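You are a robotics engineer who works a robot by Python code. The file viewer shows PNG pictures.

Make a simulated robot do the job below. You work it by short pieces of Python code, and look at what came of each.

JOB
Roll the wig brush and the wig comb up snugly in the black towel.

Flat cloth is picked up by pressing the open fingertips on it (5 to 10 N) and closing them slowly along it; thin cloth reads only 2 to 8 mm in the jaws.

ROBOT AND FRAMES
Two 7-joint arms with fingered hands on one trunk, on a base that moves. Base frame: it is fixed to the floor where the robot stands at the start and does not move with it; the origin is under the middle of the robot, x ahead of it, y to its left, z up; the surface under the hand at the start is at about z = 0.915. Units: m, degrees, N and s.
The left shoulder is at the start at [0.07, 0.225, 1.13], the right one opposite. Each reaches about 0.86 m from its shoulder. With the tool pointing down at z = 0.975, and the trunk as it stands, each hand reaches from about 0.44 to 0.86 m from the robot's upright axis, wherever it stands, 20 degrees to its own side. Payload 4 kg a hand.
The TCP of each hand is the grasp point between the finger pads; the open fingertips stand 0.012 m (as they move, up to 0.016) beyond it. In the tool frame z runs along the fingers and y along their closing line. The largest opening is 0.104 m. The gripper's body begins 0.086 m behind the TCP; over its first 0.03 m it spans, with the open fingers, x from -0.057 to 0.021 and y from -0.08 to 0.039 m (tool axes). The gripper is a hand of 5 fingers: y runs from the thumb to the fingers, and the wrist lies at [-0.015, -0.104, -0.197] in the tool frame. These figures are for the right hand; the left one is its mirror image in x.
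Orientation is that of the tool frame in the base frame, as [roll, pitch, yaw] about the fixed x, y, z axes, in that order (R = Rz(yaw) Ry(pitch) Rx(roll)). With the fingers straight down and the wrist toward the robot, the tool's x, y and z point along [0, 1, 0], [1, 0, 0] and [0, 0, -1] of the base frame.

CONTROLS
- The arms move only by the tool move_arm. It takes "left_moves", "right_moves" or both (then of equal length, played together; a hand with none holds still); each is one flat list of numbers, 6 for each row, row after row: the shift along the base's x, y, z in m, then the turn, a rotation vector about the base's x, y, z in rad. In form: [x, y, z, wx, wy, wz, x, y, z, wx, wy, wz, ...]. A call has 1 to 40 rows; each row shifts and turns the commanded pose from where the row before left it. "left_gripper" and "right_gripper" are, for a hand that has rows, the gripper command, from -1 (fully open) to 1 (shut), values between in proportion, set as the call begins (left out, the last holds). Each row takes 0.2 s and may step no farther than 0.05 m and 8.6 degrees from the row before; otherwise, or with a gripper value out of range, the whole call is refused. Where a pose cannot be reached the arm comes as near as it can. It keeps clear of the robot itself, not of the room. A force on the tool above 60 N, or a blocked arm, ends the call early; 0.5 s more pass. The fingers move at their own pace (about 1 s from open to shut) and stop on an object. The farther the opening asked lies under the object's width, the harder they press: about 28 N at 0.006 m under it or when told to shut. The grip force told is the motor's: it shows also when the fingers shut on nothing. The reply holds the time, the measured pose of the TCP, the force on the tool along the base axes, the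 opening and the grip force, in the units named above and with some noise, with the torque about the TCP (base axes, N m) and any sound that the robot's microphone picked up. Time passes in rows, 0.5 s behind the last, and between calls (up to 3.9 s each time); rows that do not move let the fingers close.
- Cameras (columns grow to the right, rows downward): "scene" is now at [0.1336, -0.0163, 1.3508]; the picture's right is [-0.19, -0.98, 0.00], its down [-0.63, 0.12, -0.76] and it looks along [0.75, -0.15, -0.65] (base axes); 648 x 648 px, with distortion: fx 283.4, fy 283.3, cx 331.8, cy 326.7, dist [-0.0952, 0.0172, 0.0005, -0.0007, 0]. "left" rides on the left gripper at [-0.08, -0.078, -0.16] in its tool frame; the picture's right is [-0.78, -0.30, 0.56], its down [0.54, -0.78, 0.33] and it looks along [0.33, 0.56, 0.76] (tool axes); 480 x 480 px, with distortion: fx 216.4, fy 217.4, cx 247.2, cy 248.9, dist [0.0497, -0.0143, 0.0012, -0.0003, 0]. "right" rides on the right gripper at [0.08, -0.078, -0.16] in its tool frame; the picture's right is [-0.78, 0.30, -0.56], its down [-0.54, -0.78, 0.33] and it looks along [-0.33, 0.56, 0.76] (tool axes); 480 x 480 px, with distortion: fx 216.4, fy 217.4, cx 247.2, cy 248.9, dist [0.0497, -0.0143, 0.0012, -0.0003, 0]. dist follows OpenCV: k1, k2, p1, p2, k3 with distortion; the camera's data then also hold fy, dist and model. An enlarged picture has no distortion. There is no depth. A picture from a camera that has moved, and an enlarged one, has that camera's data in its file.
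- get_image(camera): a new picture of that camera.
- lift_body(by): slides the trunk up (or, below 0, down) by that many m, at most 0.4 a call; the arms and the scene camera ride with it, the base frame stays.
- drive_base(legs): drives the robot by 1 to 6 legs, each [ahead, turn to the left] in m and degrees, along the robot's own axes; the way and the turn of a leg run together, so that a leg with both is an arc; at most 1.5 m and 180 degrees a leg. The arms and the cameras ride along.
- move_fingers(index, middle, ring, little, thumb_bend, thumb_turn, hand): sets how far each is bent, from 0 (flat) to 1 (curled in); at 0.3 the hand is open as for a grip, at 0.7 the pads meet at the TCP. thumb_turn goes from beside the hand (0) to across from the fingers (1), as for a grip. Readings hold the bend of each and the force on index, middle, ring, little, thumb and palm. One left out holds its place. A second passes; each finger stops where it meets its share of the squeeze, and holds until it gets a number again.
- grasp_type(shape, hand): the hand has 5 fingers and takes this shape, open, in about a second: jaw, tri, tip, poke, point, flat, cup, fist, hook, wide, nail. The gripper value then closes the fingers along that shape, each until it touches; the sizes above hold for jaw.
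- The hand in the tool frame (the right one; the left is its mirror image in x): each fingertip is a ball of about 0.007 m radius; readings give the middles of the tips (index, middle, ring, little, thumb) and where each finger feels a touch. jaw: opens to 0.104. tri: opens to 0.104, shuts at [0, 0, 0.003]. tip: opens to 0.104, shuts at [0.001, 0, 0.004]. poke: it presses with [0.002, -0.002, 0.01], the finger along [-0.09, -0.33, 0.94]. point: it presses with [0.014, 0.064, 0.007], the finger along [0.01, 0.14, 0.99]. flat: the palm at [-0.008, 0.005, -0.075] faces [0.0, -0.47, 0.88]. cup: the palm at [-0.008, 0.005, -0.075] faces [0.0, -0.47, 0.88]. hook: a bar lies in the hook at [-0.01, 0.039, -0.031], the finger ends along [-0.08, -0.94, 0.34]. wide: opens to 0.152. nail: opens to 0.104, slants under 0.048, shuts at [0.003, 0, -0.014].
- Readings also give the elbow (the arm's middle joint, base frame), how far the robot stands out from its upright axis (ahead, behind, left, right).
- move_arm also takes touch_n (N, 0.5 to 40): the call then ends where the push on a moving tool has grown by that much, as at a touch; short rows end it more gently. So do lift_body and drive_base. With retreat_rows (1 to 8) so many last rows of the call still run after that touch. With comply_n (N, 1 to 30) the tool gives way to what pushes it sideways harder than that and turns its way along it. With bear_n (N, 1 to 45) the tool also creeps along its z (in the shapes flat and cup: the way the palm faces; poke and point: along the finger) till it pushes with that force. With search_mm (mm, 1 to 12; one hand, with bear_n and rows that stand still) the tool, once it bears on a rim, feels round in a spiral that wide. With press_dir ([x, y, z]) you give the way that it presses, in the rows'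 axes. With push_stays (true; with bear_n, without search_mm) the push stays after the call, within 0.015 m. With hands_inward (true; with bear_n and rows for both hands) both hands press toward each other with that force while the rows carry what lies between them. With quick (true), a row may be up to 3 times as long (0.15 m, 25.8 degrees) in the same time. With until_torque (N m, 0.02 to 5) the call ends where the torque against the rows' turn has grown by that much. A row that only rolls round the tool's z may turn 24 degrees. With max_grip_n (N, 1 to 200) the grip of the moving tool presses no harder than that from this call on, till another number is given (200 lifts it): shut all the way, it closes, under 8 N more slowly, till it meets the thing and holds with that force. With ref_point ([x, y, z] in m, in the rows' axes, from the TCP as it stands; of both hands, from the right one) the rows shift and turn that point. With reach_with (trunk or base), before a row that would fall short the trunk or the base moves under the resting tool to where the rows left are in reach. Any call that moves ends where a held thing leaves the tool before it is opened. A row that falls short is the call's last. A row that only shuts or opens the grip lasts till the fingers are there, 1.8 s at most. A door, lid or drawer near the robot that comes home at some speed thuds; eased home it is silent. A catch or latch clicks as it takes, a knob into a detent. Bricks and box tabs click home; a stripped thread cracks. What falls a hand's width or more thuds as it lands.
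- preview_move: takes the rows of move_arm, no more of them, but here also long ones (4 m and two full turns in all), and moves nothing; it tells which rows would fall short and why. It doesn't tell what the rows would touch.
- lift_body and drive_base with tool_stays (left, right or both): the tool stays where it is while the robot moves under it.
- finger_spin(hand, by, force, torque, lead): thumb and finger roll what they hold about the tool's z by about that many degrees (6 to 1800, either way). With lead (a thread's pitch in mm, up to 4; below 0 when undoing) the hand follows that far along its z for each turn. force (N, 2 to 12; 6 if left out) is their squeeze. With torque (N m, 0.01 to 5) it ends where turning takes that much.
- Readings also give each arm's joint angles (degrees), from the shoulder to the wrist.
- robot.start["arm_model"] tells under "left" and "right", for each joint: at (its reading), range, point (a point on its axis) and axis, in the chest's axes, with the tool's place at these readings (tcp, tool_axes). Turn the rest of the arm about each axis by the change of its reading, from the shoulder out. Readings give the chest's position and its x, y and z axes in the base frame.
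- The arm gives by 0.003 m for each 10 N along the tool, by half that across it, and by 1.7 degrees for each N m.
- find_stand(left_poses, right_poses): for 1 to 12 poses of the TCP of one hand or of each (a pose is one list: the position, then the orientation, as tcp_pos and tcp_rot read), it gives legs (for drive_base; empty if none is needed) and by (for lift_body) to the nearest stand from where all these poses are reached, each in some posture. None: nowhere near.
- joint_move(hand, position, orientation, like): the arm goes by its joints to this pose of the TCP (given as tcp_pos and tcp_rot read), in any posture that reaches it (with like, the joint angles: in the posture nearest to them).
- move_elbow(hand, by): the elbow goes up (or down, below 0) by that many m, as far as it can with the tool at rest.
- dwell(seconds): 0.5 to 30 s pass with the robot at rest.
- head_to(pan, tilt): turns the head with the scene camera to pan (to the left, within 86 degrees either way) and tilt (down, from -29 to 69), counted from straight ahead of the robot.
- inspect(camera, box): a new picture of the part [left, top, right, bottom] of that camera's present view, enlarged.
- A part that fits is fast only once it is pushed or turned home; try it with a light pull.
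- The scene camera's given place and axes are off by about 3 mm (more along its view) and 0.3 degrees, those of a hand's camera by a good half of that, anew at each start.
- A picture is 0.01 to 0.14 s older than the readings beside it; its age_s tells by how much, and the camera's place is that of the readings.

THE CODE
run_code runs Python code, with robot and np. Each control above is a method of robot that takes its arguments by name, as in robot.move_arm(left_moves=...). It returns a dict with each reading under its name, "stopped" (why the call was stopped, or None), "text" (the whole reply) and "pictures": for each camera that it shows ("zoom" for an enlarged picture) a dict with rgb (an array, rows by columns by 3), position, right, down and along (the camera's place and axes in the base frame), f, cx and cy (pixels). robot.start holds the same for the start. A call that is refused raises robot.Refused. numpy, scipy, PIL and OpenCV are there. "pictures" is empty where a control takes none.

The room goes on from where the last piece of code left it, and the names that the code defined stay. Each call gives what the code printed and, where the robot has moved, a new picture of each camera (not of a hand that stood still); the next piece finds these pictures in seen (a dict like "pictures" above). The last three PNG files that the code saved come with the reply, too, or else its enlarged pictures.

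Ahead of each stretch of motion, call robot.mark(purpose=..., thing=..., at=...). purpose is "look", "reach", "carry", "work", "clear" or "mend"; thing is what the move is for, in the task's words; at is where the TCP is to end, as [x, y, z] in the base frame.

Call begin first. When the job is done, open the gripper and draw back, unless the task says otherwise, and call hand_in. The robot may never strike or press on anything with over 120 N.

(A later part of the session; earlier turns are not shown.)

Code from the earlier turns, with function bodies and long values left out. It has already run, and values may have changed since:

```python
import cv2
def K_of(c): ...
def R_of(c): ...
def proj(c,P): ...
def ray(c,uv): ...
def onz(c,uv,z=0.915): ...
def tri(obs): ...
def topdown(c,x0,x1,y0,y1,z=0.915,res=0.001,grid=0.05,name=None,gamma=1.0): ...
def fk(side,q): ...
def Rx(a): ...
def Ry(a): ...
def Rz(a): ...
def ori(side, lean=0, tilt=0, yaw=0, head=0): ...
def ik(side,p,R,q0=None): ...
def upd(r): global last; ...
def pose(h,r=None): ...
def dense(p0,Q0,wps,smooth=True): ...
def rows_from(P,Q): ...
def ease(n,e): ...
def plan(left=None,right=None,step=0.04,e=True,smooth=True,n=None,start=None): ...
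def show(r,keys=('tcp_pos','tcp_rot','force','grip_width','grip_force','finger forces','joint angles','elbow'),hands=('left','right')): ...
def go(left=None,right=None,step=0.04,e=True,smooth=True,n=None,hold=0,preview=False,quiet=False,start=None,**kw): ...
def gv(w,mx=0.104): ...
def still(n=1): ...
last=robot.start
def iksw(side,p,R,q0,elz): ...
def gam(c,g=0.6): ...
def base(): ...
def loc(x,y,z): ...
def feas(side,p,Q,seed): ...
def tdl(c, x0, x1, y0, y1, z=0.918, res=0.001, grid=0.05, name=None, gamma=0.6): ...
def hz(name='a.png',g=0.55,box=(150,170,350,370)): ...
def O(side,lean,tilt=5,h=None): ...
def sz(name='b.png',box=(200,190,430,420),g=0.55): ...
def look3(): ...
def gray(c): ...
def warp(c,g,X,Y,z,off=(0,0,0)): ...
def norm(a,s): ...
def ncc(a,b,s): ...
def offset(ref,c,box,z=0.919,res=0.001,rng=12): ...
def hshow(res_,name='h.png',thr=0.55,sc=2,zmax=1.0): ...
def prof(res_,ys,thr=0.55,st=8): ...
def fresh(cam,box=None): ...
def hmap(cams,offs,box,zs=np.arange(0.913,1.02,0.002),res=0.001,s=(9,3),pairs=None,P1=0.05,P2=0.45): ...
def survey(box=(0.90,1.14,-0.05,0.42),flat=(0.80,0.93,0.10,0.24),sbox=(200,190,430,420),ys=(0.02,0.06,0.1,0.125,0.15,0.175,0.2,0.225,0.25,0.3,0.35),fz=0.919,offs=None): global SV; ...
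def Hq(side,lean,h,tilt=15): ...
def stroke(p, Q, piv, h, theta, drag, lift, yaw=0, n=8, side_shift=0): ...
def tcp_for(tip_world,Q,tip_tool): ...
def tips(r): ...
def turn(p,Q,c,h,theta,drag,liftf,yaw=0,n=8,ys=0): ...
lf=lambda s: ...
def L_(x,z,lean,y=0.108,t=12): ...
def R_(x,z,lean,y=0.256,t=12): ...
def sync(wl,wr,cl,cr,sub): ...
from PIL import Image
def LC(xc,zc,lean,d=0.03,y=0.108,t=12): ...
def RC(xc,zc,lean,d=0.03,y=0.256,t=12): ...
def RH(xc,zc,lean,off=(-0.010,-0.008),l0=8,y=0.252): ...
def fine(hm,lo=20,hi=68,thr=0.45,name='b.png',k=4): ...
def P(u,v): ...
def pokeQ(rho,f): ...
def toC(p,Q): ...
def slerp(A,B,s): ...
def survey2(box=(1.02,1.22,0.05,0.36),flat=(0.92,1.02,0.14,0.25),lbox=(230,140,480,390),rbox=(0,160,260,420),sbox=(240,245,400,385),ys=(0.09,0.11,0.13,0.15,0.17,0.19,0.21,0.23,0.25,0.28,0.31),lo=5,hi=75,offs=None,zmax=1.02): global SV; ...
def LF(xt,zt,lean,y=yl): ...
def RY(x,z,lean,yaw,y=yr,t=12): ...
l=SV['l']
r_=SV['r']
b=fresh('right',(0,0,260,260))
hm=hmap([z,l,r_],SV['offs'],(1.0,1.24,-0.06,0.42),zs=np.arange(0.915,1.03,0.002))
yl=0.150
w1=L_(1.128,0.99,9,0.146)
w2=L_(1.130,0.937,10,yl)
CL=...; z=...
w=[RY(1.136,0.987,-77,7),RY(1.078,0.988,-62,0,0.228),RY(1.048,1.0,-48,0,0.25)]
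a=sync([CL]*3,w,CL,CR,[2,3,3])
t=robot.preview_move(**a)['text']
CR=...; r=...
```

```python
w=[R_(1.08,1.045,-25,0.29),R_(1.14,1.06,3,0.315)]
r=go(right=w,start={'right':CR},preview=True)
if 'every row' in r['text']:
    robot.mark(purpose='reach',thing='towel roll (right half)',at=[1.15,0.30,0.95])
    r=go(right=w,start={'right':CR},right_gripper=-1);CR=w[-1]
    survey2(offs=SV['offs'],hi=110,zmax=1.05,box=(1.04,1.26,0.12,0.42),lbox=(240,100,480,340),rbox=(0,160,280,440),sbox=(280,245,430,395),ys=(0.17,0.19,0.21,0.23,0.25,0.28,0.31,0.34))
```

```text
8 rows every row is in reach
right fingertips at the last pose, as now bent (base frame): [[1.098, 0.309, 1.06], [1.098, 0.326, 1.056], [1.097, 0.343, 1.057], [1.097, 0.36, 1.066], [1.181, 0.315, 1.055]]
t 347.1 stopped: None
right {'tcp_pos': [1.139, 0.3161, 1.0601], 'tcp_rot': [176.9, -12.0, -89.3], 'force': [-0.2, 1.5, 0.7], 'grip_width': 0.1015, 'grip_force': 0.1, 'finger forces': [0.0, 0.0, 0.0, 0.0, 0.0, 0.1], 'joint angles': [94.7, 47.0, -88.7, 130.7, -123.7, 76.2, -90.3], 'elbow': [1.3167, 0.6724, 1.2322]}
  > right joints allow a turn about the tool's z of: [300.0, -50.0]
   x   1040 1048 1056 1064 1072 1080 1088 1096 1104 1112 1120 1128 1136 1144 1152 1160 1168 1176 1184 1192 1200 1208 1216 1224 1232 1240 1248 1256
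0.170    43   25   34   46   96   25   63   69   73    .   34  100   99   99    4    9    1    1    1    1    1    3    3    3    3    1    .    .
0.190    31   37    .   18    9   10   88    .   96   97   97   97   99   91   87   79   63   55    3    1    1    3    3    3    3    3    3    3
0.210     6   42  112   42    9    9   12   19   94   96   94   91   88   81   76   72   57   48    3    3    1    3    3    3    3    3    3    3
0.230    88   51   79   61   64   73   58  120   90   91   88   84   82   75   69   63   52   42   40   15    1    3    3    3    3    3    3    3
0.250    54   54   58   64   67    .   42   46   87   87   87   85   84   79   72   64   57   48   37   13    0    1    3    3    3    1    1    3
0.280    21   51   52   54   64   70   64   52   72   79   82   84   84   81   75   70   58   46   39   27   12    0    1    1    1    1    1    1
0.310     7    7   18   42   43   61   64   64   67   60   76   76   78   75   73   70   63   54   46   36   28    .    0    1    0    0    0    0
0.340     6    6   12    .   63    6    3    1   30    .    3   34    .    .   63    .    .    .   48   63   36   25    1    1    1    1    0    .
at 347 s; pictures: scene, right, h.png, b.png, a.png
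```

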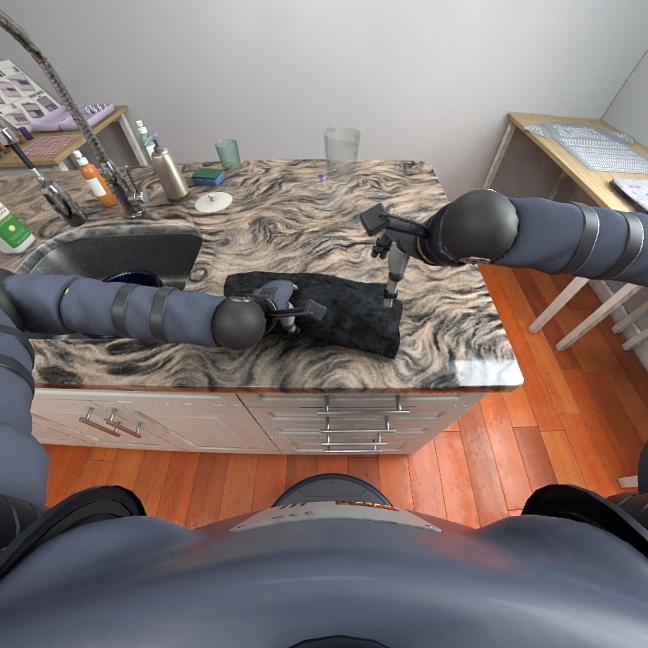

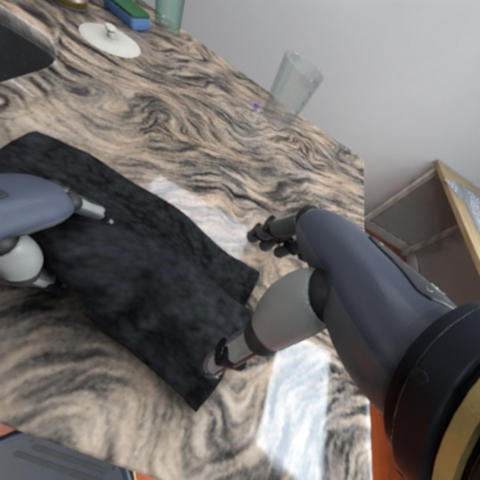

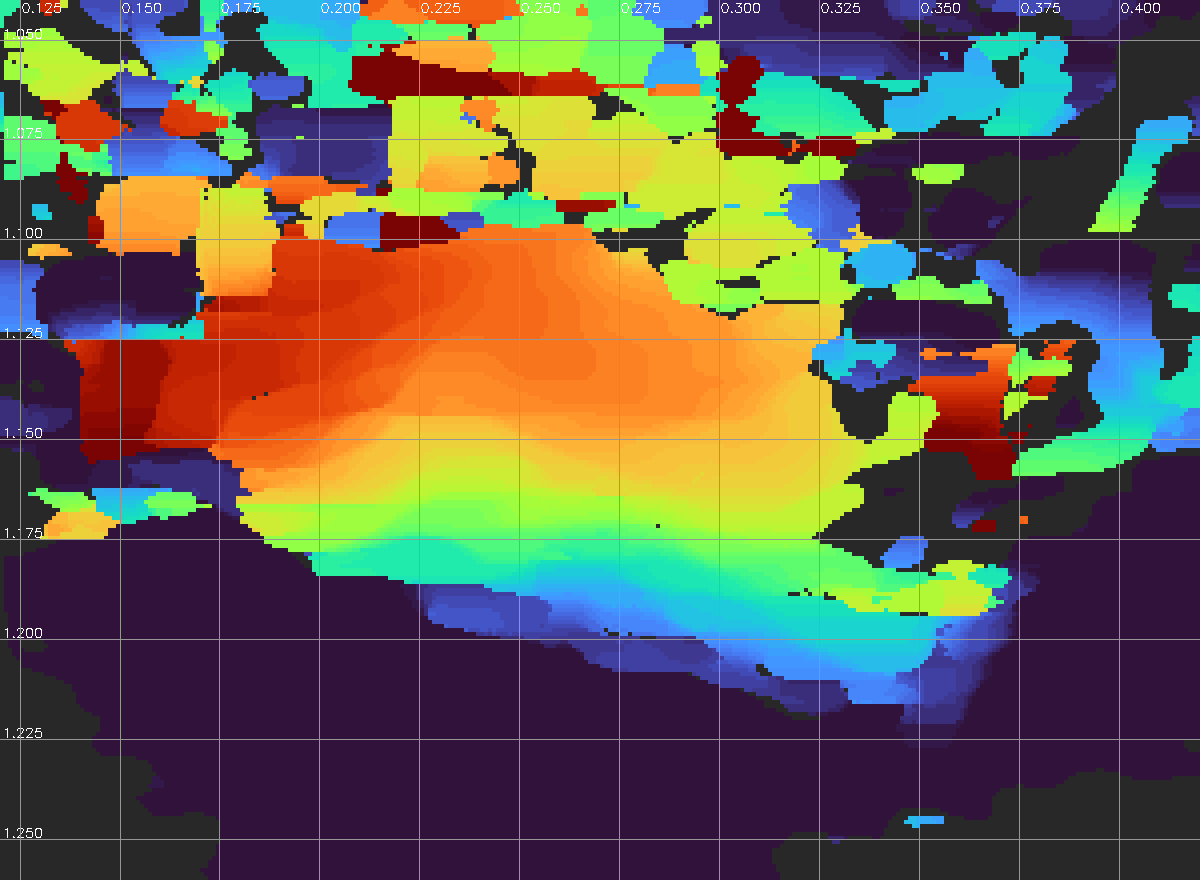

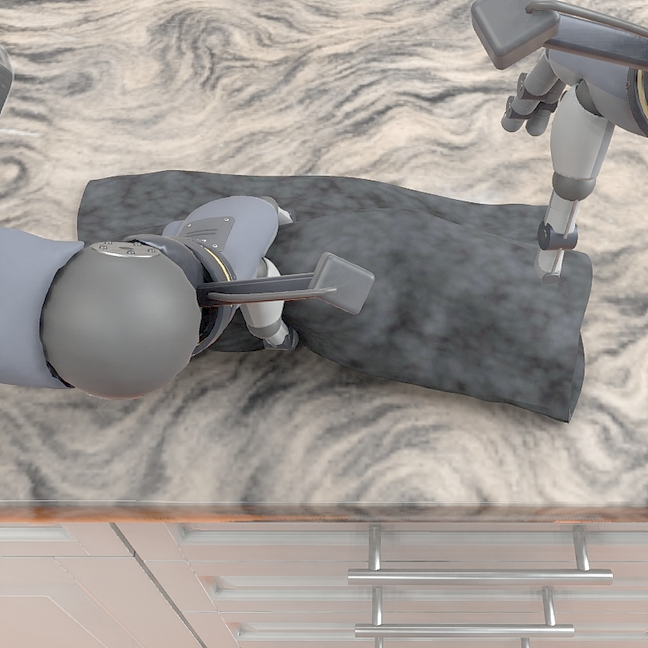

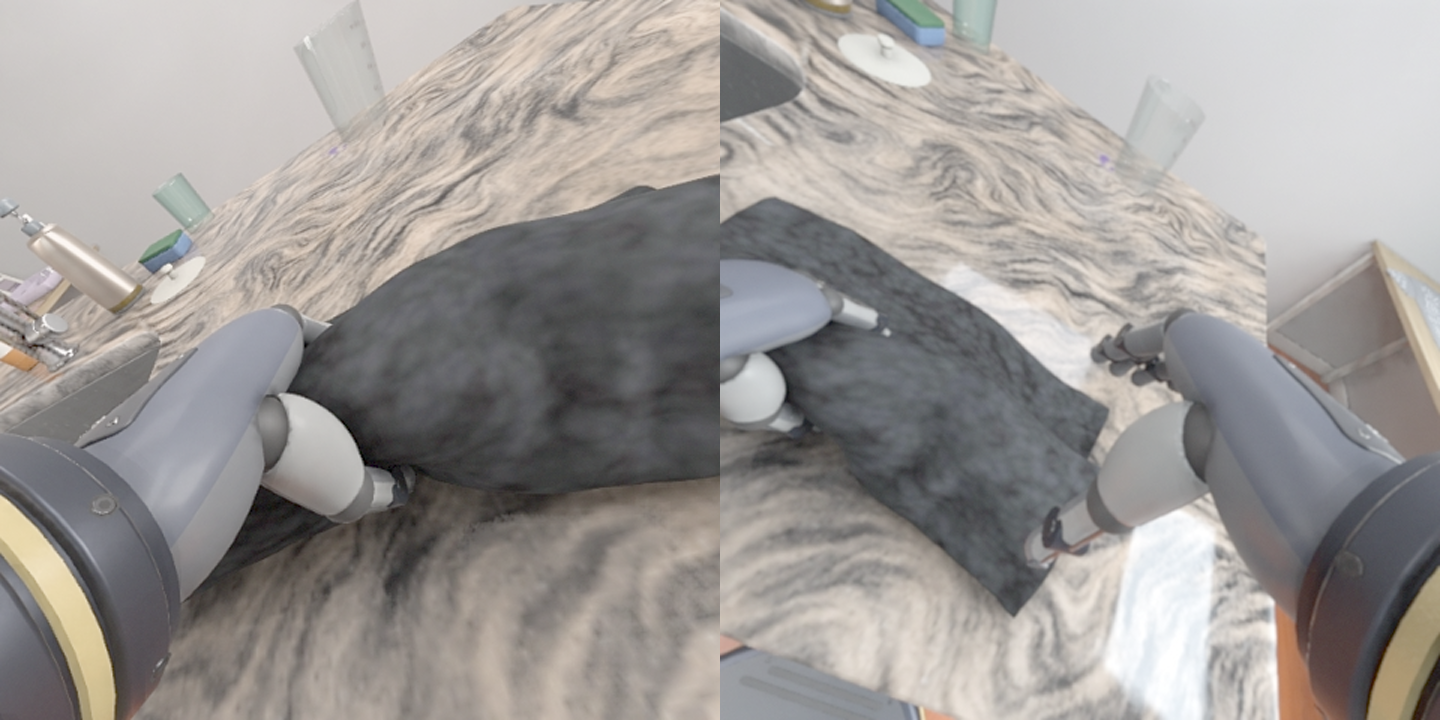

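```python
print(last['time_s'],pose('left')[0],CL[0],pose('right')[0],CR[0])
robot.mark(purpose='work',thing='black towel with wig brush and wig comb (roll on)',at=[1.14,0.15,0.982])
r=upd(robot.move_arm(left_moves=still(4),left_gripper=gv(0.028,0.152),max_grip_n=14));show(r,hands=('left',));print(r['left_fingertips'])
if r['left_grip_force']>4 and not r['stopped']:
    wl=[LC(1.133,0.978,-2,0.04,yl),LC(1.126,0.979,-22,0.04,yl),LC(1.116,0.981,-44,0.04,yl),LC(1.107,0.984,-66,0.04,yl),LC(1.101,0.986,-82,0.04,yl),LC(1.10,0.986,-86,0.04,yl)]
    a=sync(wl,[CR]*6,CL,CR,[2,3,3,3,3,2]);a.pop('right_moves')
    t=robot.preview_move(**a)['text'];print(t)
    if 'every row' in t:
        r=upd(robot.move_arm(**a));CL=wl[-1] if not r['stopped'] else pose('left');show(r);tips(r);print(r['left_fingertips'])
survey2(offs=SV['offs'],hi=120,zmax=1.05,box=(1.02,1.24,0.08,0.40),lbox=(200,100,480,380),rbox=(0,160,280,440),sbox=(250,235,420,405),ys=(0.11,0.13,0.17,0.19,0.21,0.23,0.25,0.28,0.31,0.34))
```

```text
347.1 [1.128 0.152 0.938] [1.13  0.15  0.937] [1.139 0.316 1.06 ] [1.14  0.315 1.06 ]
t 348.9 stopped: None
left {'tcp_pos': [1.128, 0.1518, 0.9377], 'tcp_rot': [169.9, 11.8, -92.0], 'force': [-1.1, 0.6, -0.6], 'grip_width': 0.0317, 'grip_force': 14.0, 'finger forces': [0.0, 0.0, 0.1, 0.0, 0.0, 0.1], 'joint angles': [81.8, 41.9, -104.4, 129.9, 22.8, -75.1, 107.5], 'elbow': [1.2658, -0.2058, 1.1716]}
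  > left joints allow a turn about the tool's z of: [80.0, -80.0]
[[-0.0058, 0.0288, 0.0032], [0.0109, 0.0156, 0.005], [0.0269, 0.0259, 0.0001], [0.0425, 0.0541, -0.0169], [-0.0005, -0.0207, 0.002]]
every row is in reach
left fingertips at the last pose, as now bent (base frame): [[1.139, 0.157, 0.954], [1.145, 0.139, 0.967], [1.143, 0.124, 0.96], [1.127, 0.104, 0.931], [1.142, 0.152, 1.003]]
t 353.3 stopped: None
left {'tcp_pos': [1.1384, 0.1499, 0.984], 'tcp_rot': [-93.5, 0.7, -77.9], 'force': [-0.4, 0.4, -1.7], 'grip_width': 0.0285, 'grip_force': 4.5, 'finger forces': [0.0, 0.1, 0.0, 0.0, 0.1, 0.0], 'joint angles': [80.4, 16.5, -93.1, 50.8, 125.1, -111.4, 52.8], 'elbow': [1.2133, -0.0713, 1.1572]}
right {'tcp_pos': [1.1386, 0.3164, 1.06], 'tcp_rot': [176.9, -12.0, -89.3], 'force': [0.1, -0.3, 0.7], 'grip_width': 0.1015, 'grip_force': 0.0, 'finger forces': [0.0, 0.0, 0.0, 0.0, 0.1, 0.1], 'joint angles': [95.6, 47.0, -89.1, 130.6, -122.9, 76.0, -90.3], 'elbow': [1.32, 0.6752, 1.2395]}
  > left joints allow a turn about the tool's z of: [100.0, -20.0]
left tips [[1.139, 0.155, 0.954], [1.146, 0.139, 0.969], [1.143, 0.123, 0.966], [1.133, 0.106, 0.943], [1.142, 0.152, 1.004]]
right tips [[1.08, 0.308, 1.061], [1.079, 0.326, 1.057], [1.078, 0.344, 1.057], [1.081, 0.362, 1.073], [1.197, 0.316, 1.055]]
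[[-0.0048, 0.0302, 0.0035], [0.012, 0.0144, 0.006], [0.0271, 0.0178, 0.0002], [0.0419, 0.041, -0.012], [-0.0012, -0.0205, 0.0025]]
   x   1020 1028 1036 1044 1052 1060 1068 1076 1084 1092 1100 1108 1116 1124 1132 1140 1148 1156 1164 1172 1180 1188 1196 1204 1212 1220 1228 1236
0.110    24    3    .   52    7   46   39   46   84  106  106  106   66  103   84   82   21    0    1    1    .   49   69   75   78   57   61   64
0.130    25   63    .   70   45   51   40  121   88  109  106  105  105  106   99   94   90    3    1    1    1    1    1    1    .    .    .    3
0.170    24  120  118    .   93   90   91   96   96   94   97   94   94   94   93   87   78    0    1    1    1    1    1    3    1    3    1    3
0.190    25  129    1   90   94   84   85   90   91   91   91   91   91   90   85   79   73    1    1    1    1    1    1    1    1    3    3    3
0.210    43   45    1   46   46   81   82   88   90   90   91   91   88   87   79   75   69   66    1    1    1    1    1    3    3    3    3    3
0.230    33  120   60   67   60    .   79   81   84   88   90   87   87   81   81   75   67    9    1    1    1    1    1    3    3    3    3    3
0.250    28   97   58   51   60   57   64   99   82   85   87   87   84   81   76   70   61   55    1    1    1    1    1    1    3    3    3    3
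0.280    12   19   19   51   57   61   66   72   76   79   82   79   78   73   70   69   55   52    1    1    1    1    1    1    1    1    1    1
0.310   112  115  123   49   55   57   63   69   72   75   75   75   72   69   66   64   58   13    1    1    1    1    1    1    0    1    1    0
0.340    24   33   40   48   48   52   58   64    .    .  105  115    .   69   28    7    .   12    0    3    4    1    1    1    1    1    1    1
at 355 s; pictures: scene, left, h.png, b.png, a.png
```

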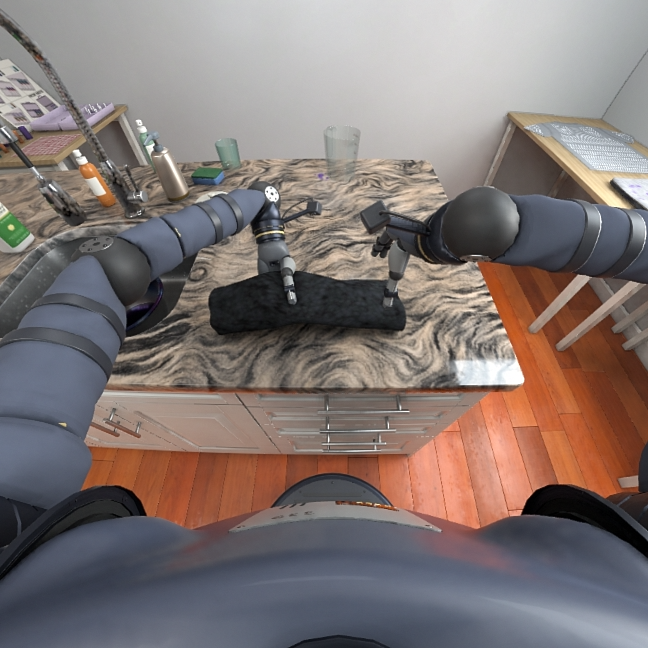

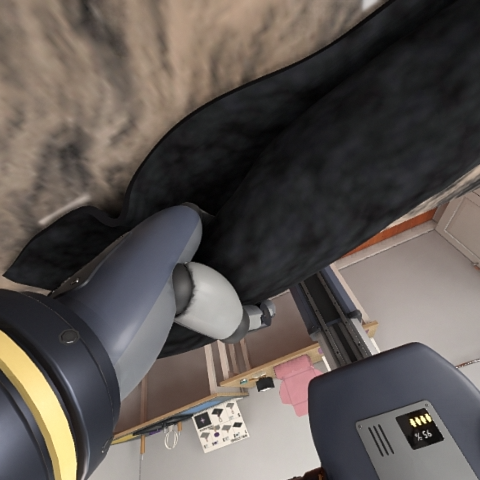

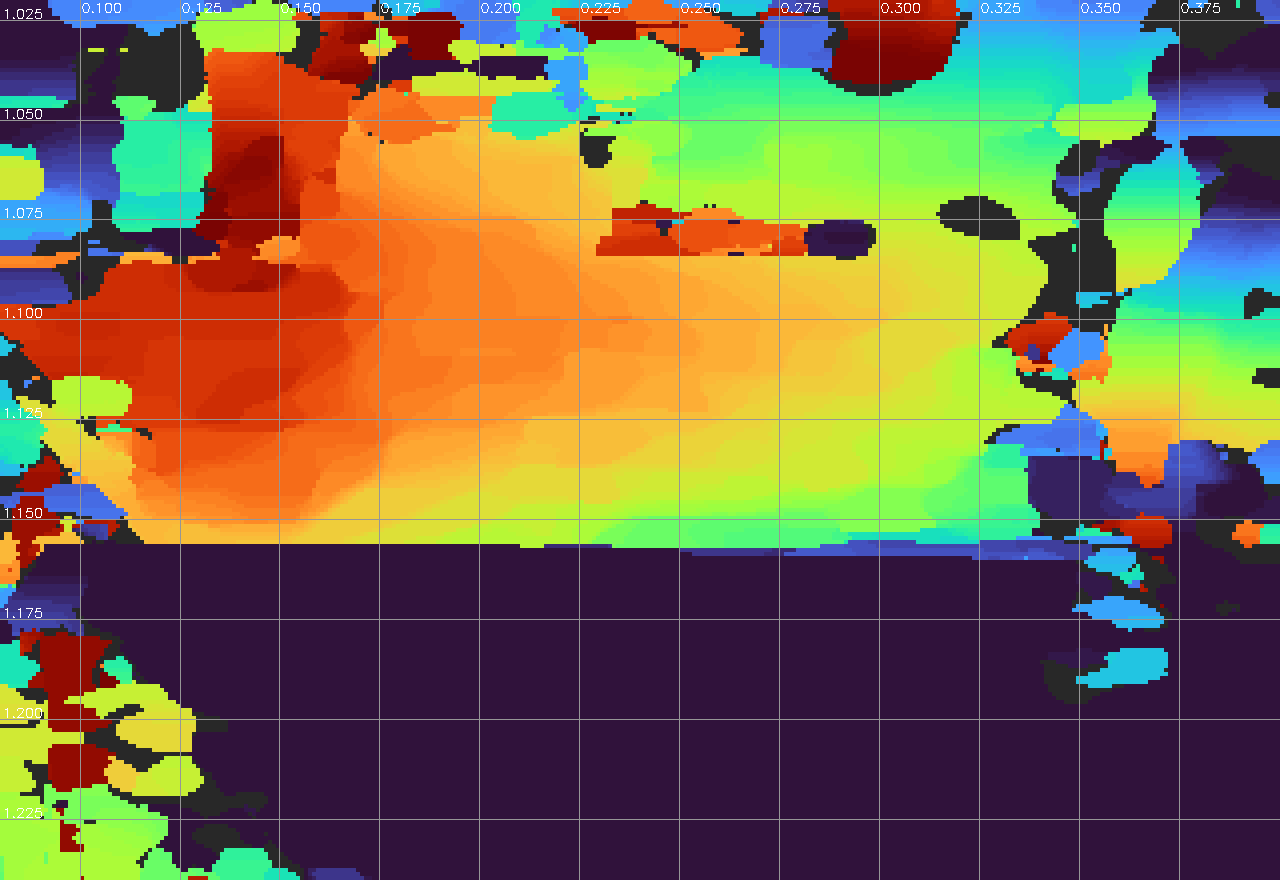

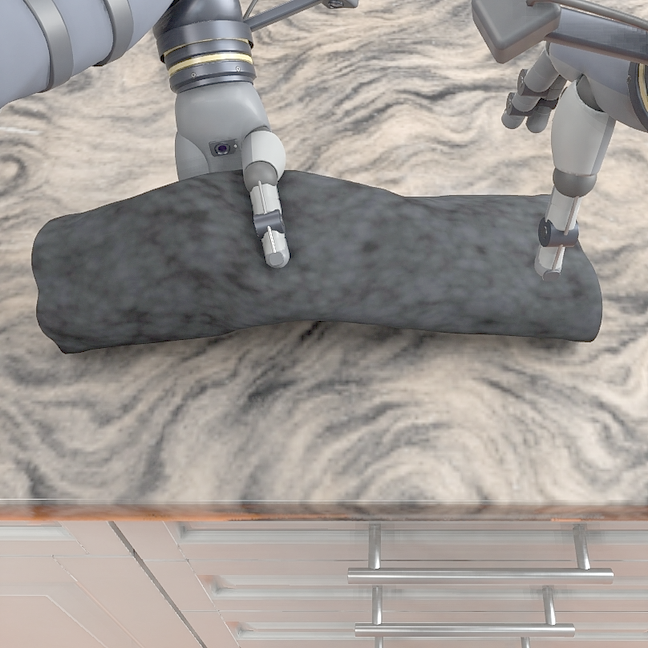

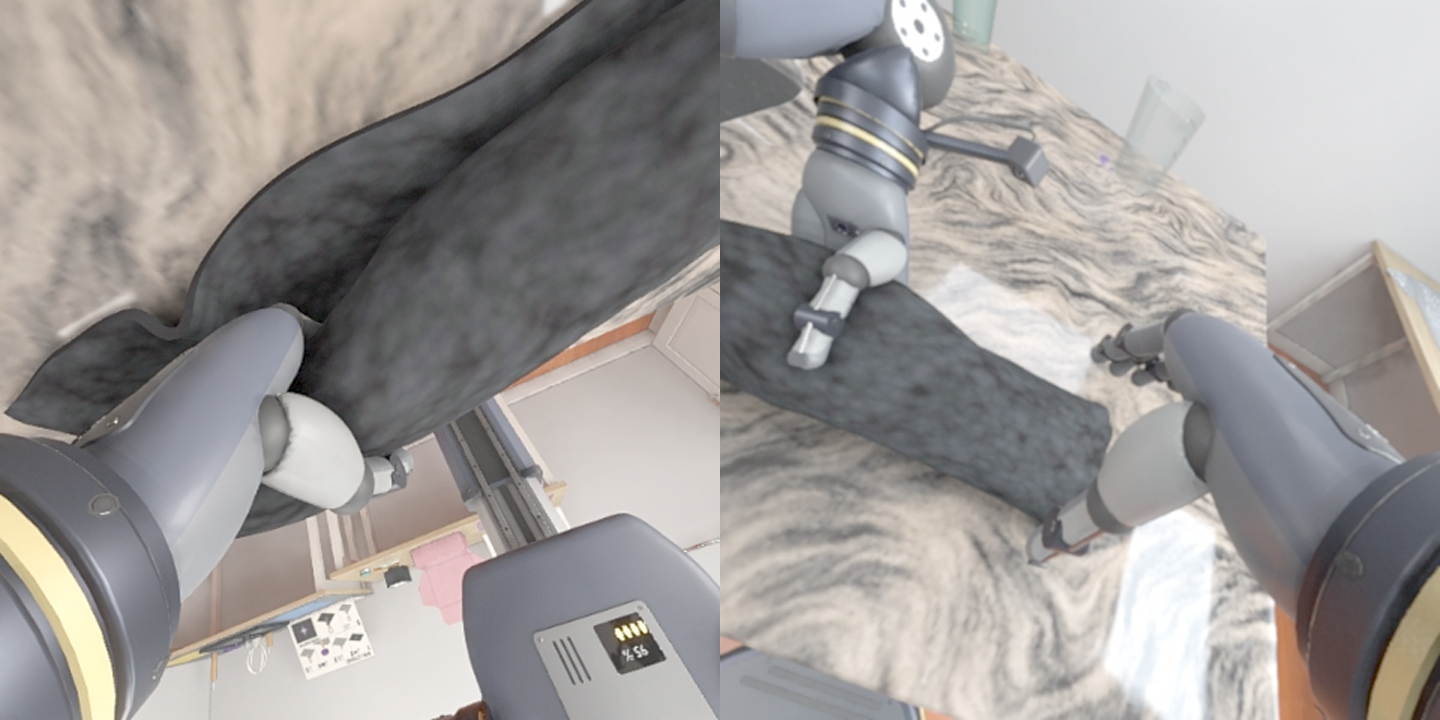

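```python
print(SV['l']['position'])
yr=0.224
robot.mark(purpose='reach',thing='towel roll (at the brush neck)',at=[1.10,yr,0.953])
r=upd(robot.grasp_type(shape='wide',hand='right'))
w=[R_(1.118,1.035,6,0.27),R_(1.106,1.0,8,0.232),R_(1.102,0.953,8,yr)]
r=go(right=w,start={'right':CR},step=0.028,preview=True)
if 'every row' in r['text']:
    r=go(right=w,start={'right':CR},step=0.028,right_gripper=gv(0.13,0.152),quiet=True);CR=w[-1];show(r);tips(r)
    if not r['stopped']:
        r=upd(robot.move_arm(right_moves=still(11),right_gripper=gv(0.036,0.152),max_grip_n=14));show(r);tips(r);print(r['right_fingertips'],r['left_fingertips'])
        hz('a.png',0.5,box=(120,150,400,430));z=sz('b.png',box=(200,215,420,435),g=0.5)
```

```text
[0.969 0.197 1.072]
7 rows every row is in reach
right fingertips at the last pose, as now bent (base frame): [[1.022, 0.222, 0.979], [1.021, 0.239, 0.975], [1.021, 0.256, 0.975], [1.029, 0.277, 0.99], [1.187, 0.228, 0.956]]
t 358.4 stopped: None
left {'tcp_pos': [1.1383, 0.1499, 0.9844], 'tcp_rot': [-93.7, 0.8, -77.9], 'force': [-0.6, -0.9, -1.8], 'grip_width': 0.0292, 'grip_force': 5.3, 'finger forces': [0.0, 0.0, 0.0, 0.0, 0.0, 0.0], 'joint angles': [80.5, 16.4, -93.1, 50.7, 125.0, -111.4, 52.8], 'elbow': [1.2149, -0.0755, 1.1578]}
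right {'tcp_pos': [1.1002, 0.2243, 0.9526], 'tcp_rot': [171.8, -11.8, -88.2], 'force': [-0.6, 0.0, 1.2], 'grip_width': 0.13, 'grip_force': 0.0, 'finger forces': [0.0, 0.0, 0.1, 0.0, 0.0, 0.0], 'joint angles': [82.3, 27.9, -98.3, 117.5, -148.3, 74.3, -78.4], 'elbow': [1.2549, 0.588, 1.1721]}
  > right joints allow a turn about the tool's z of: [320.0, -70.0]
left tips [[1.139, 0.157, 0.954], [1.146, 0.139, 0.969], [1.142, 0.123, 0.963], [1.132, 0.105, 0.957], [1.142, 0.153, 1.005]]
right tips [[1.03, 0.219, 0.969], [1.029, 0.236, 0.965], [1.028, 0.253, 0.965], [1.034, 0.272, 0.98], [1.173, 0.225, 0.948]]
t 362.0 stopped: None
left {'tcp_pos': [1.1388, 0.1501, 0.9844], 'tcp_rot': [-93.6, 0.8, -78.1], 'force': [1.2, -0.4, -2.3], 'grip_width': 0.0286, 'grip_force': 3.3, 'finger forces': [0.0, 0.1, 0.1, 0.0, 0.0, 0.0], 'joint angles': [80.4, 16.3, -93.2, 50.6, 125.0, -111.6, 52.6], 'elbow': [1.2119, -0.071, 1.1578]}
right {'tcp_pos': [1.0985, 0.2244, 0.9516], 'tcp_rot': [171.7, -11.9, -88.2], 'force': [-0.6, -0.5, 1.1], 'grip_width': 0.0221, 'grip_force': 1.1, 'finger forces': [0.0, 0.0, 0.1, 0.1, 0.1, 0.1], 'joint angles': [82.4, 28.0, -98.2, 117.6, -148.3, 74.2, -78.4], 'elbow': [1.2549, 0.588, 1.1721]}
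  > right joints allow a turn about the tool's z of: [320.0, -70.0]
left tips [[1.139, 0.157, 0.952], [1.146, 0.14, 0.969], [1.142, 0.124, 0.963], [1.132, 0.106, 0.957], [1.143, 0.152, 1.006]]
right tips [[1.084, 0.218, 0.951], [1.084, 0.234, 0.949], [1.089, 0.25, 0.946], [1.087, 0.27, 0.956], [1.122, 0.223, 0.946]]
[[0.0056, 0.0138, 0.004], [-0.0105, 0.0138, 0.0025], [-0.0269, 0.009, 0.0013], [-0.0436, 0.0121, -0.012], [0.0008, -0.024, 0.0026]] [[-0.0058, 0.0322, 0.0039], [0.012, 0.0148, 0.0062], [0.027, 0.0211, -0.0008], [0.0426, 0.0281, -0.0137], [-0.0012, -0.0218, 0.003]]
at 364 s; pictures: scene, right, a.png, b.png
```

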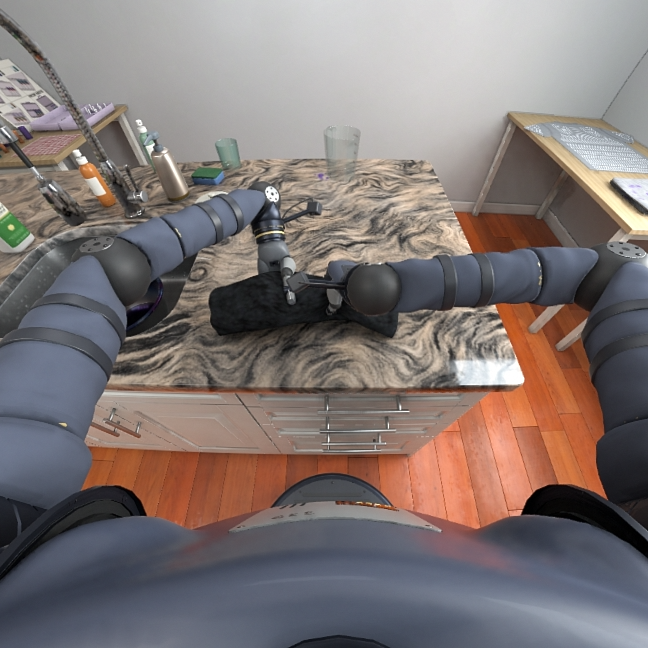

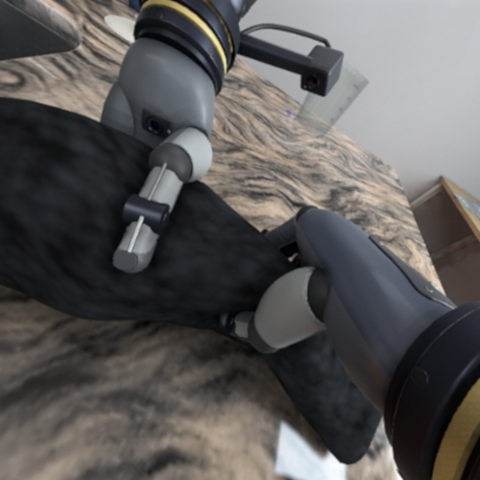

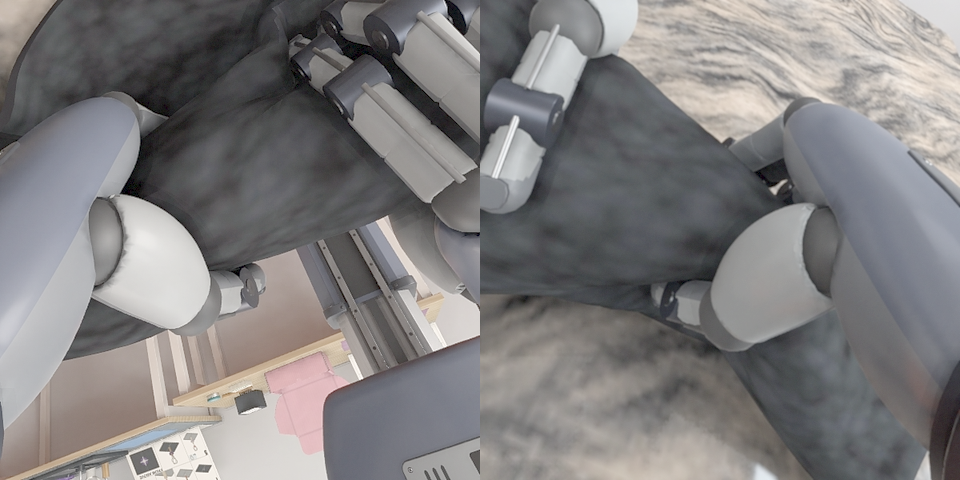

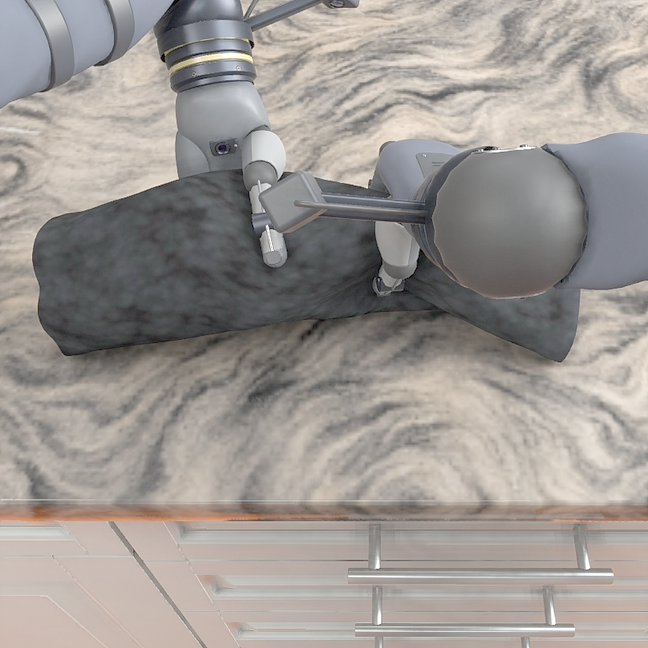

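```python
def RD(xc,zc,lean,yaw=0,d=0.022):
    a=np.radians(lean);return RY(xc-d*np.sin(a),zc-d*np.cos(a),lean,yaw,yr)
wl1=[L_(1.137,0.991,-85,yl),L_(1.098,0.991,-73,0.148),L_(1.048,0.992,-54,0.138)]
wr1=[RD(1.105,0.976,8,1),RD(1.106,0.977,2,4),RD(1.107,0.976,-12,7)]
wl2=[L_(1.03,1.015,-36,0.10,14),L_(1.055,1.04,-15,0.075,15),L_(1.085,1.035,2,0.10,13),L_(1.095,1.025,6,0.135)]
wr2=[RD(1.107,0.973,-27,8),RD(1.106,0.969,-47,8),RD(1.105,0.966,-64,8),RD(1.105,0.965,-70,8)]
a1=sync(wl1,wr1,CL,CR,[3,2,3]);a2=sync(wl2,wr2,wl1[-1],wr1[-1],[3,3,3,2])
t=robot.preview_move(left_moves=a1['left_moves']+a2['left_moves'],right_moves=a1['right_moves']+a2['right_moves'])['text'];print(t)
if 'every row' in t:
    robot.mark(purpose='work',thing='black towel with wig brush and wig comb (roll onto its free edge)',at=[float(v) for v in wr2[-1][0]])
    r=upd(robot.move_arm(**a1,left_gripper=gv(0.088,0.152),right_gripper=gv(0.026,0.152)));show(r);print(r['right_fingertips'])
    if not r['stopped']:
        CL,CR=wl1[-1],wr1[-1]
        r=upd(robot.move_arm(**a2,left_gripper=gv(0.125,0.152)));show(r);CL,CR=wl2[-1],wr2[-1]
    if r['stopped']: CL,CR=pose('left'),pose('right')
    tips(r);print(r['right_fingertips'])
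    survey2(offs=SV['offs'],hi=100,zmax=1.04,box=(1.0,1.22,0.02,0.33),lbox=(220,170,480,430),rbox=(0,100,280,380),sbox=(220,235,380,395))
```

```text
every row is in reach
left fingertips at the last pose, as now bent (base frame): [[1.061, 0.142, 1.026], [1.078, 0.125, 1.019], [1.072, 0.109, 1.022], [1.066, 0.09, 1.032], [1.115, 0.137, 1.021]]
right fingertips at the last pose, as now bent (base frame): [[1.123, 0.216, 0.945], [1.125, 0.233, 0.941], [1.127, 0.25, 0.944], [1.116, 0.268, 0.943], [1.136, 0.227, 0.98]]
t 372.2 stopped: None
left {'tcp_pos': [1.0454, 0.1384, 0.9925], 'tcp_rot': [-125.5, 7.2, -80.2], 'force': [-0.5, 0.3, -0.5], 'grip_width': 0.0884, 'grip_force': 0.1, 'finger forces': [0.1, 0.0, 0.0, 0.1, 0.0, 0.0], 'joint angles': [89.2, 19.8, -93.5, 55.4, 109.1, -93.3, 46.2], 'elbow': [1.2108, -0.0939, 1.2101]}
right {'tcp_pos': [1.1108, 0.2263, 0.9551], 'tcp_rot': [-167.9, -13.2, -85.9], 'force': [-0.3, 0.8, 0.3], 'grip_width': 0.0218, 'grip_force': 1.4, 'finger forces': [0.0, 0.0, 0.0, 0.1, 0.0, 0.0], 'joint angles': [85.7, 28.5, -94.5, 107.2, -117.5, 66.5, -98.6], 'elbow': [1.2578, 0.5914, 1.1948]}
  > left joints allow a turn about the tool's z of: [80.0, -50.0]
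  > right joints allow a turn about the tool's z of: [320.0, -40.0]
[[0.0053, 0.0191, 0.0044], [-0.0107, 0.0172, 0.0047], [-0.028, 0.0141, 0.0012], [-0.0429, 0.015, -0.0131], [0.0008, -0.016, 0.0024]]
t 375.2 stopped: None
left {'tcp_pos': [1.0938, 0.1385, 1.0259], 'tcp_rot': [173.8, 11.7, -91.4], 'force': [0.9, -0.7, -0.1], 'grip_width': 0.1235, 'grip_force': 0.0, 'finger forces': [0.1, 0.0, 0.0, 0.0, 0.1, 0.0], 'joint angles': [96.4, 45.0, -98.8, 125.7, 47.5, -70.9, 95.8], 'elbow': [1.2768, -0.2198, 1.2366]}
right {'tcp_pos': [1.1221, 0.2244, 0.9588], 'tcp_rot': [-108.6, -11.7, -98.8], 'force': [-0.9, 0.1, 3.2], 'grip_width': 0.0206, 'grip_force': 0.7, 'finger forces': [0.1, 0.0, 0.0, 0.0, 0.0, 0.1], 'joint angles': [79.5, 8.6, -88.2, 51.1, -65.4, 98.5, -133.5], 'elbow': [1.2251, 0.4813, 1.1546]}
  > left joints allow a turn about the tool's z of: [50.0, -90.0]
  > right joints allow a turn about the tool's z of: [40.0, -40.0]
left tips [[1.026, 0.143, 1.037], [1.025, 0.127, 1.033], [1.023, 0.11, 1.033], [1.032, 0.093, 1.047], [1.165, 0.138, 1.022]]
right tips [[1.118, 0.215, 0.942], [1.121, 0.232, 0.942], [1.123, 0.249, 0.94], [1.111, 0.267, 0.94], [1.132, 0.226, 0.975]]
[[0.0063, 0.0183, 0.0036], [-0.0108, 0.0143, 0.0028], [-0.028, 0.0141, 0.0012], [-0.0429, 0.015, -0.0131], [-0.0003, -0.0183, 0.0038]]
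   x   1000 1008 1016 1024 1032 1040 1048 1056 1064 1072 1080 1088 1096 1104 1112 1120 1128 1136 1144 1152 1160 1168 1176 1184 1192 1200 1208 1216
0.090    27   57    .    .    .   52   52   58   63   73   78   30   52   10   58   66   52   43   69   54    1    1    3   46   48   10   69   72
0.110    72   78   69    .   28   70   76    9   58    0    1    3  121  120  120  118   52   78   63   60    0    3    3   46   10   10    6   31
0.130   117    .   18   27   31   85   51   58   58    1  124   16   75   79   37   82   82   30   69   60    3    3    3    1   78   78   76   91
0.150   115  120   18   27   31   19   51   60   61   63   40   73   76   79   82   84   84   79   72   16    3    3    3    1    3   27   76   13
0.170    10   10   16   27   33   19   51   58   61   64   70   76   85   85   85   87   84   76   69    9    3    3    3    3    3    0    .   10
0.190     9   12   84   25   33   21   51   55   61   63   70  112   81   88   88   87   81   55   39   55    3    4    3    3    3    3    4    0
0.210    73    3   72   75   79   82   54   61   97   96   93   27   85   87   87   76   64   57   46   40    3    4    3    3    3    3    4    1
0.230     .    .    .  103  103   82   84  102    3    .    4   25   87   84   85   79   63   60   61   64    4    3    3    3    3    3    3    1
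0.250     .   79   88   96  103   96  100  100   99   99  105   94   85   79   79   78   66   60   55   42    4    4    3    3    4    .   16   72
0.280    67   72   78   84    0    6    .   94    7   48   81   84   84   79   76   72   66   58   58   39    4    0    3    .    3    .    .    .
0.310    19    .    .   48   15   78   85   85   66   69   72   76   76   75   39    0    .    7    .    .    .    .    .   49   43   12   48   46
at 376 s; pictures: scene, right, left, h.png, b.png, a.png
```

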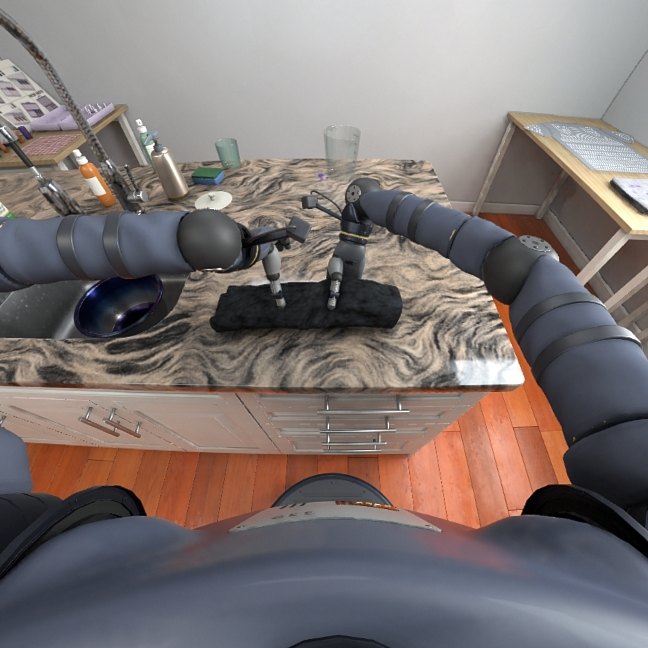

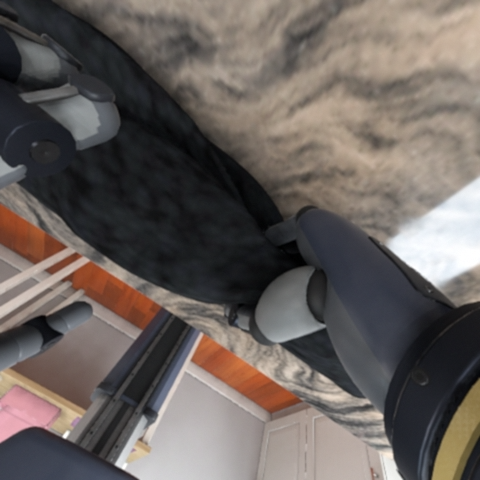

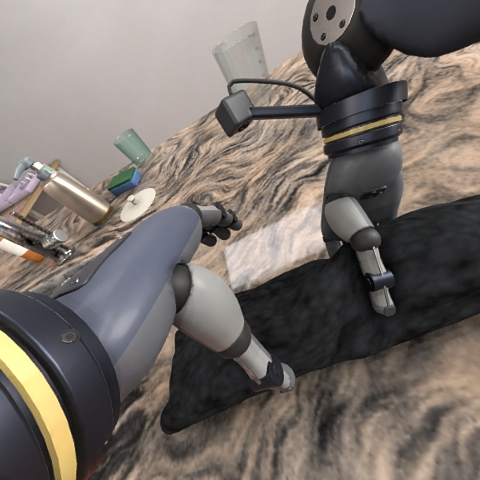

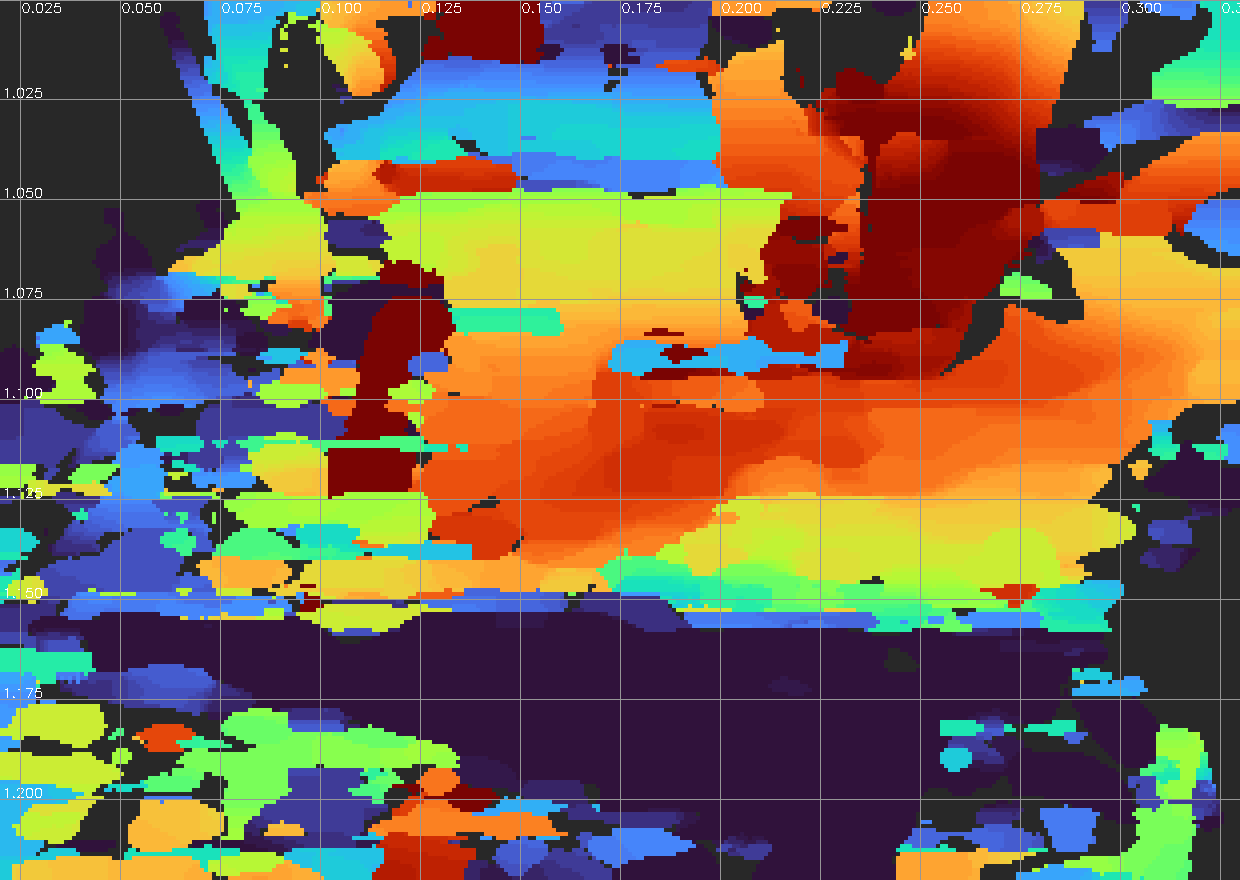

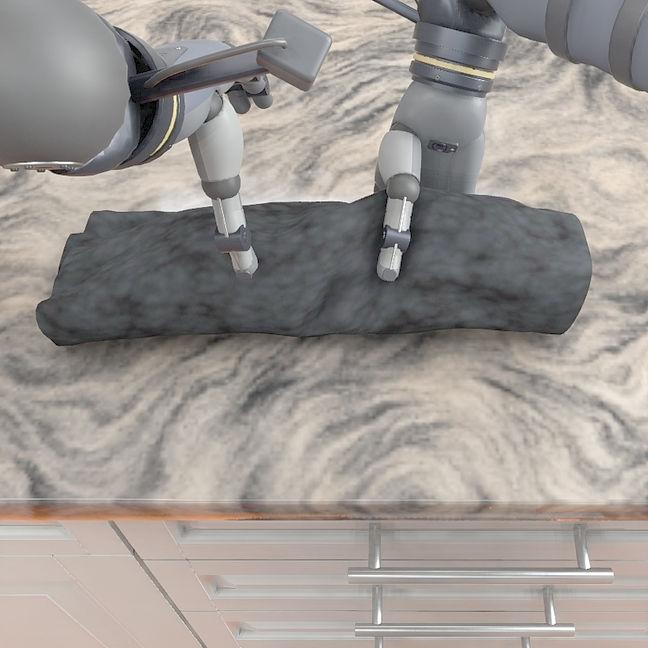

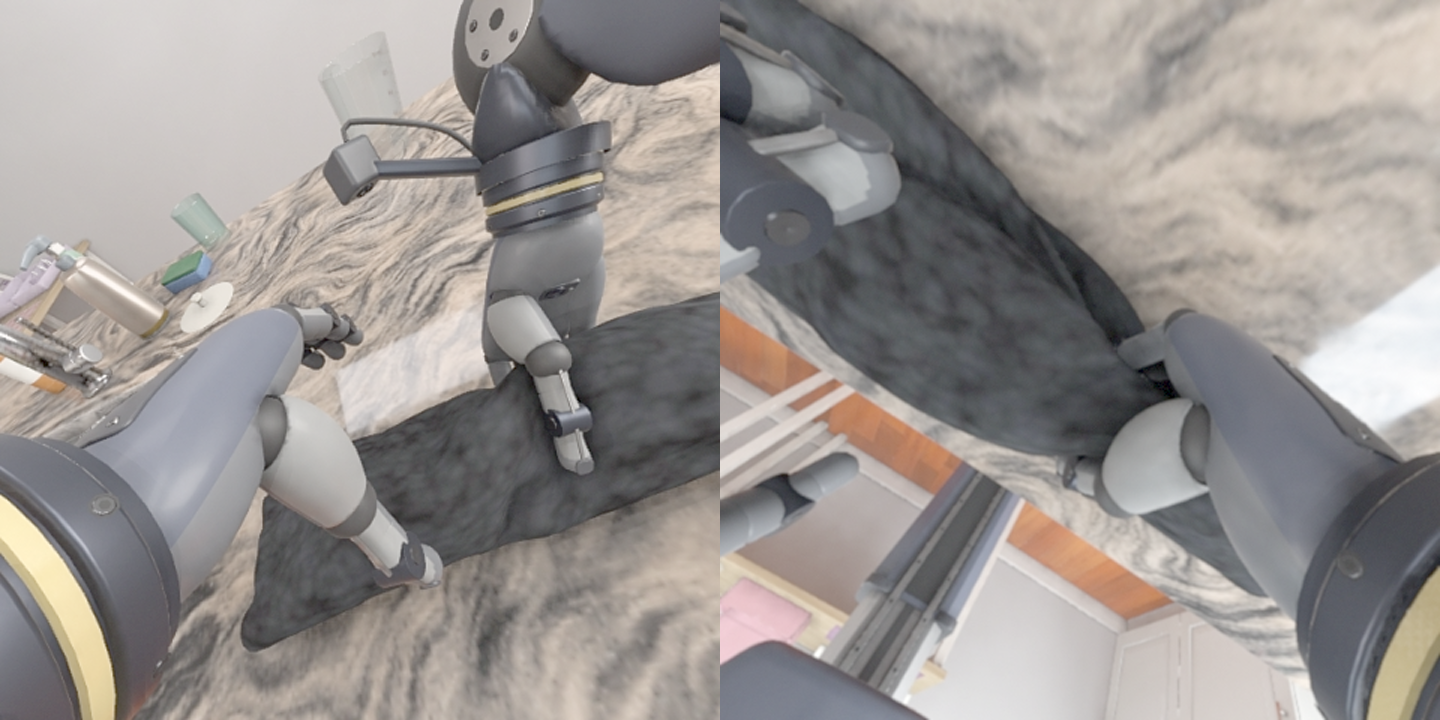

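```python
a=fresh('right',(80,60,320,300));b=fresh('right',(0,0,200,200));c=fresh('scene',(200,265,280,345));d=fresh('left',(150,230,370,450))
Image.fromarray(np.hstack([cv2.resize(gam(k,0.4),(800,800),interpolation=cv2.INTER_CUBIC) for k in (a,b)])).save('a.png')
Image.fromarray(np.hstack([cv2.resize(gam(k,0.45),(800,800),interpolation=cv2.INTER_CUBIC) for k in (c,d)])).save('b.png')
print(a['position'],d['position'])
z=SV['z'];l=SV['l'];r_=SV['r']
hm=hmap([z,l,r_],SV['offs'],(0.98,1.2,-0.06,0.42),zs=np.arange(0.915,1.02,0.002));fine(hm,lo=0,hi=95,name='h.png',k=3);prof(hm,(-0.01,0.02,0.05,0.08,0.3,0.33,0.36),thr=0.45)
```

```text
[0.993 0.193 1.096] [1.189 0.183 1.188]
   x    980  988  996 1004 1012 1020 1028 1036 1044 1052 1060 1068 1076 1084 1092 1100 1108 1116 1124 1132 1140 1148 1156 1164 1172 1180 1188 1196
-0.010     6    .    .    0    8   16    .    .    .   32   38   46   22    .   24   32   36   38   38   42   46   50    0    2    2    2    4   20
0.020     6   54   98    .    .    .    .  104   66    .   38   20   20   22   46   46   46    .   48    .   56   54    8    2    2    2    2    2
0.050     6   60    .    .    .   16   56   32   66   48   82   24    .    6   14   54    .    .   64   66   64   58    2    2    2    2    2    2
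0.080     8   14    .    .   10   18   52   50    .   54   60   62   62    4    .   50    .    .    .   74   70   60    2    2    2    2    2    2
0.300     2    2   10   10    .   88   26    6   40   86   64   66   72   90   82   78   76   68    .   64   38   46   46    .    .   88   88   14
0.330    16    .    .   16   24   22   24    8   28   28   56   60   72   90   88   86    .   54    .    .    .   46    .   32   32   26   20    .
0.360    14    0    2    4    6   10    2    2    4    .   20   80   88   90    .    .   32    .   52   72   56    .    .   54    .    .   18   44
at 376 s; pictures: a.png, b.png, h.png
```

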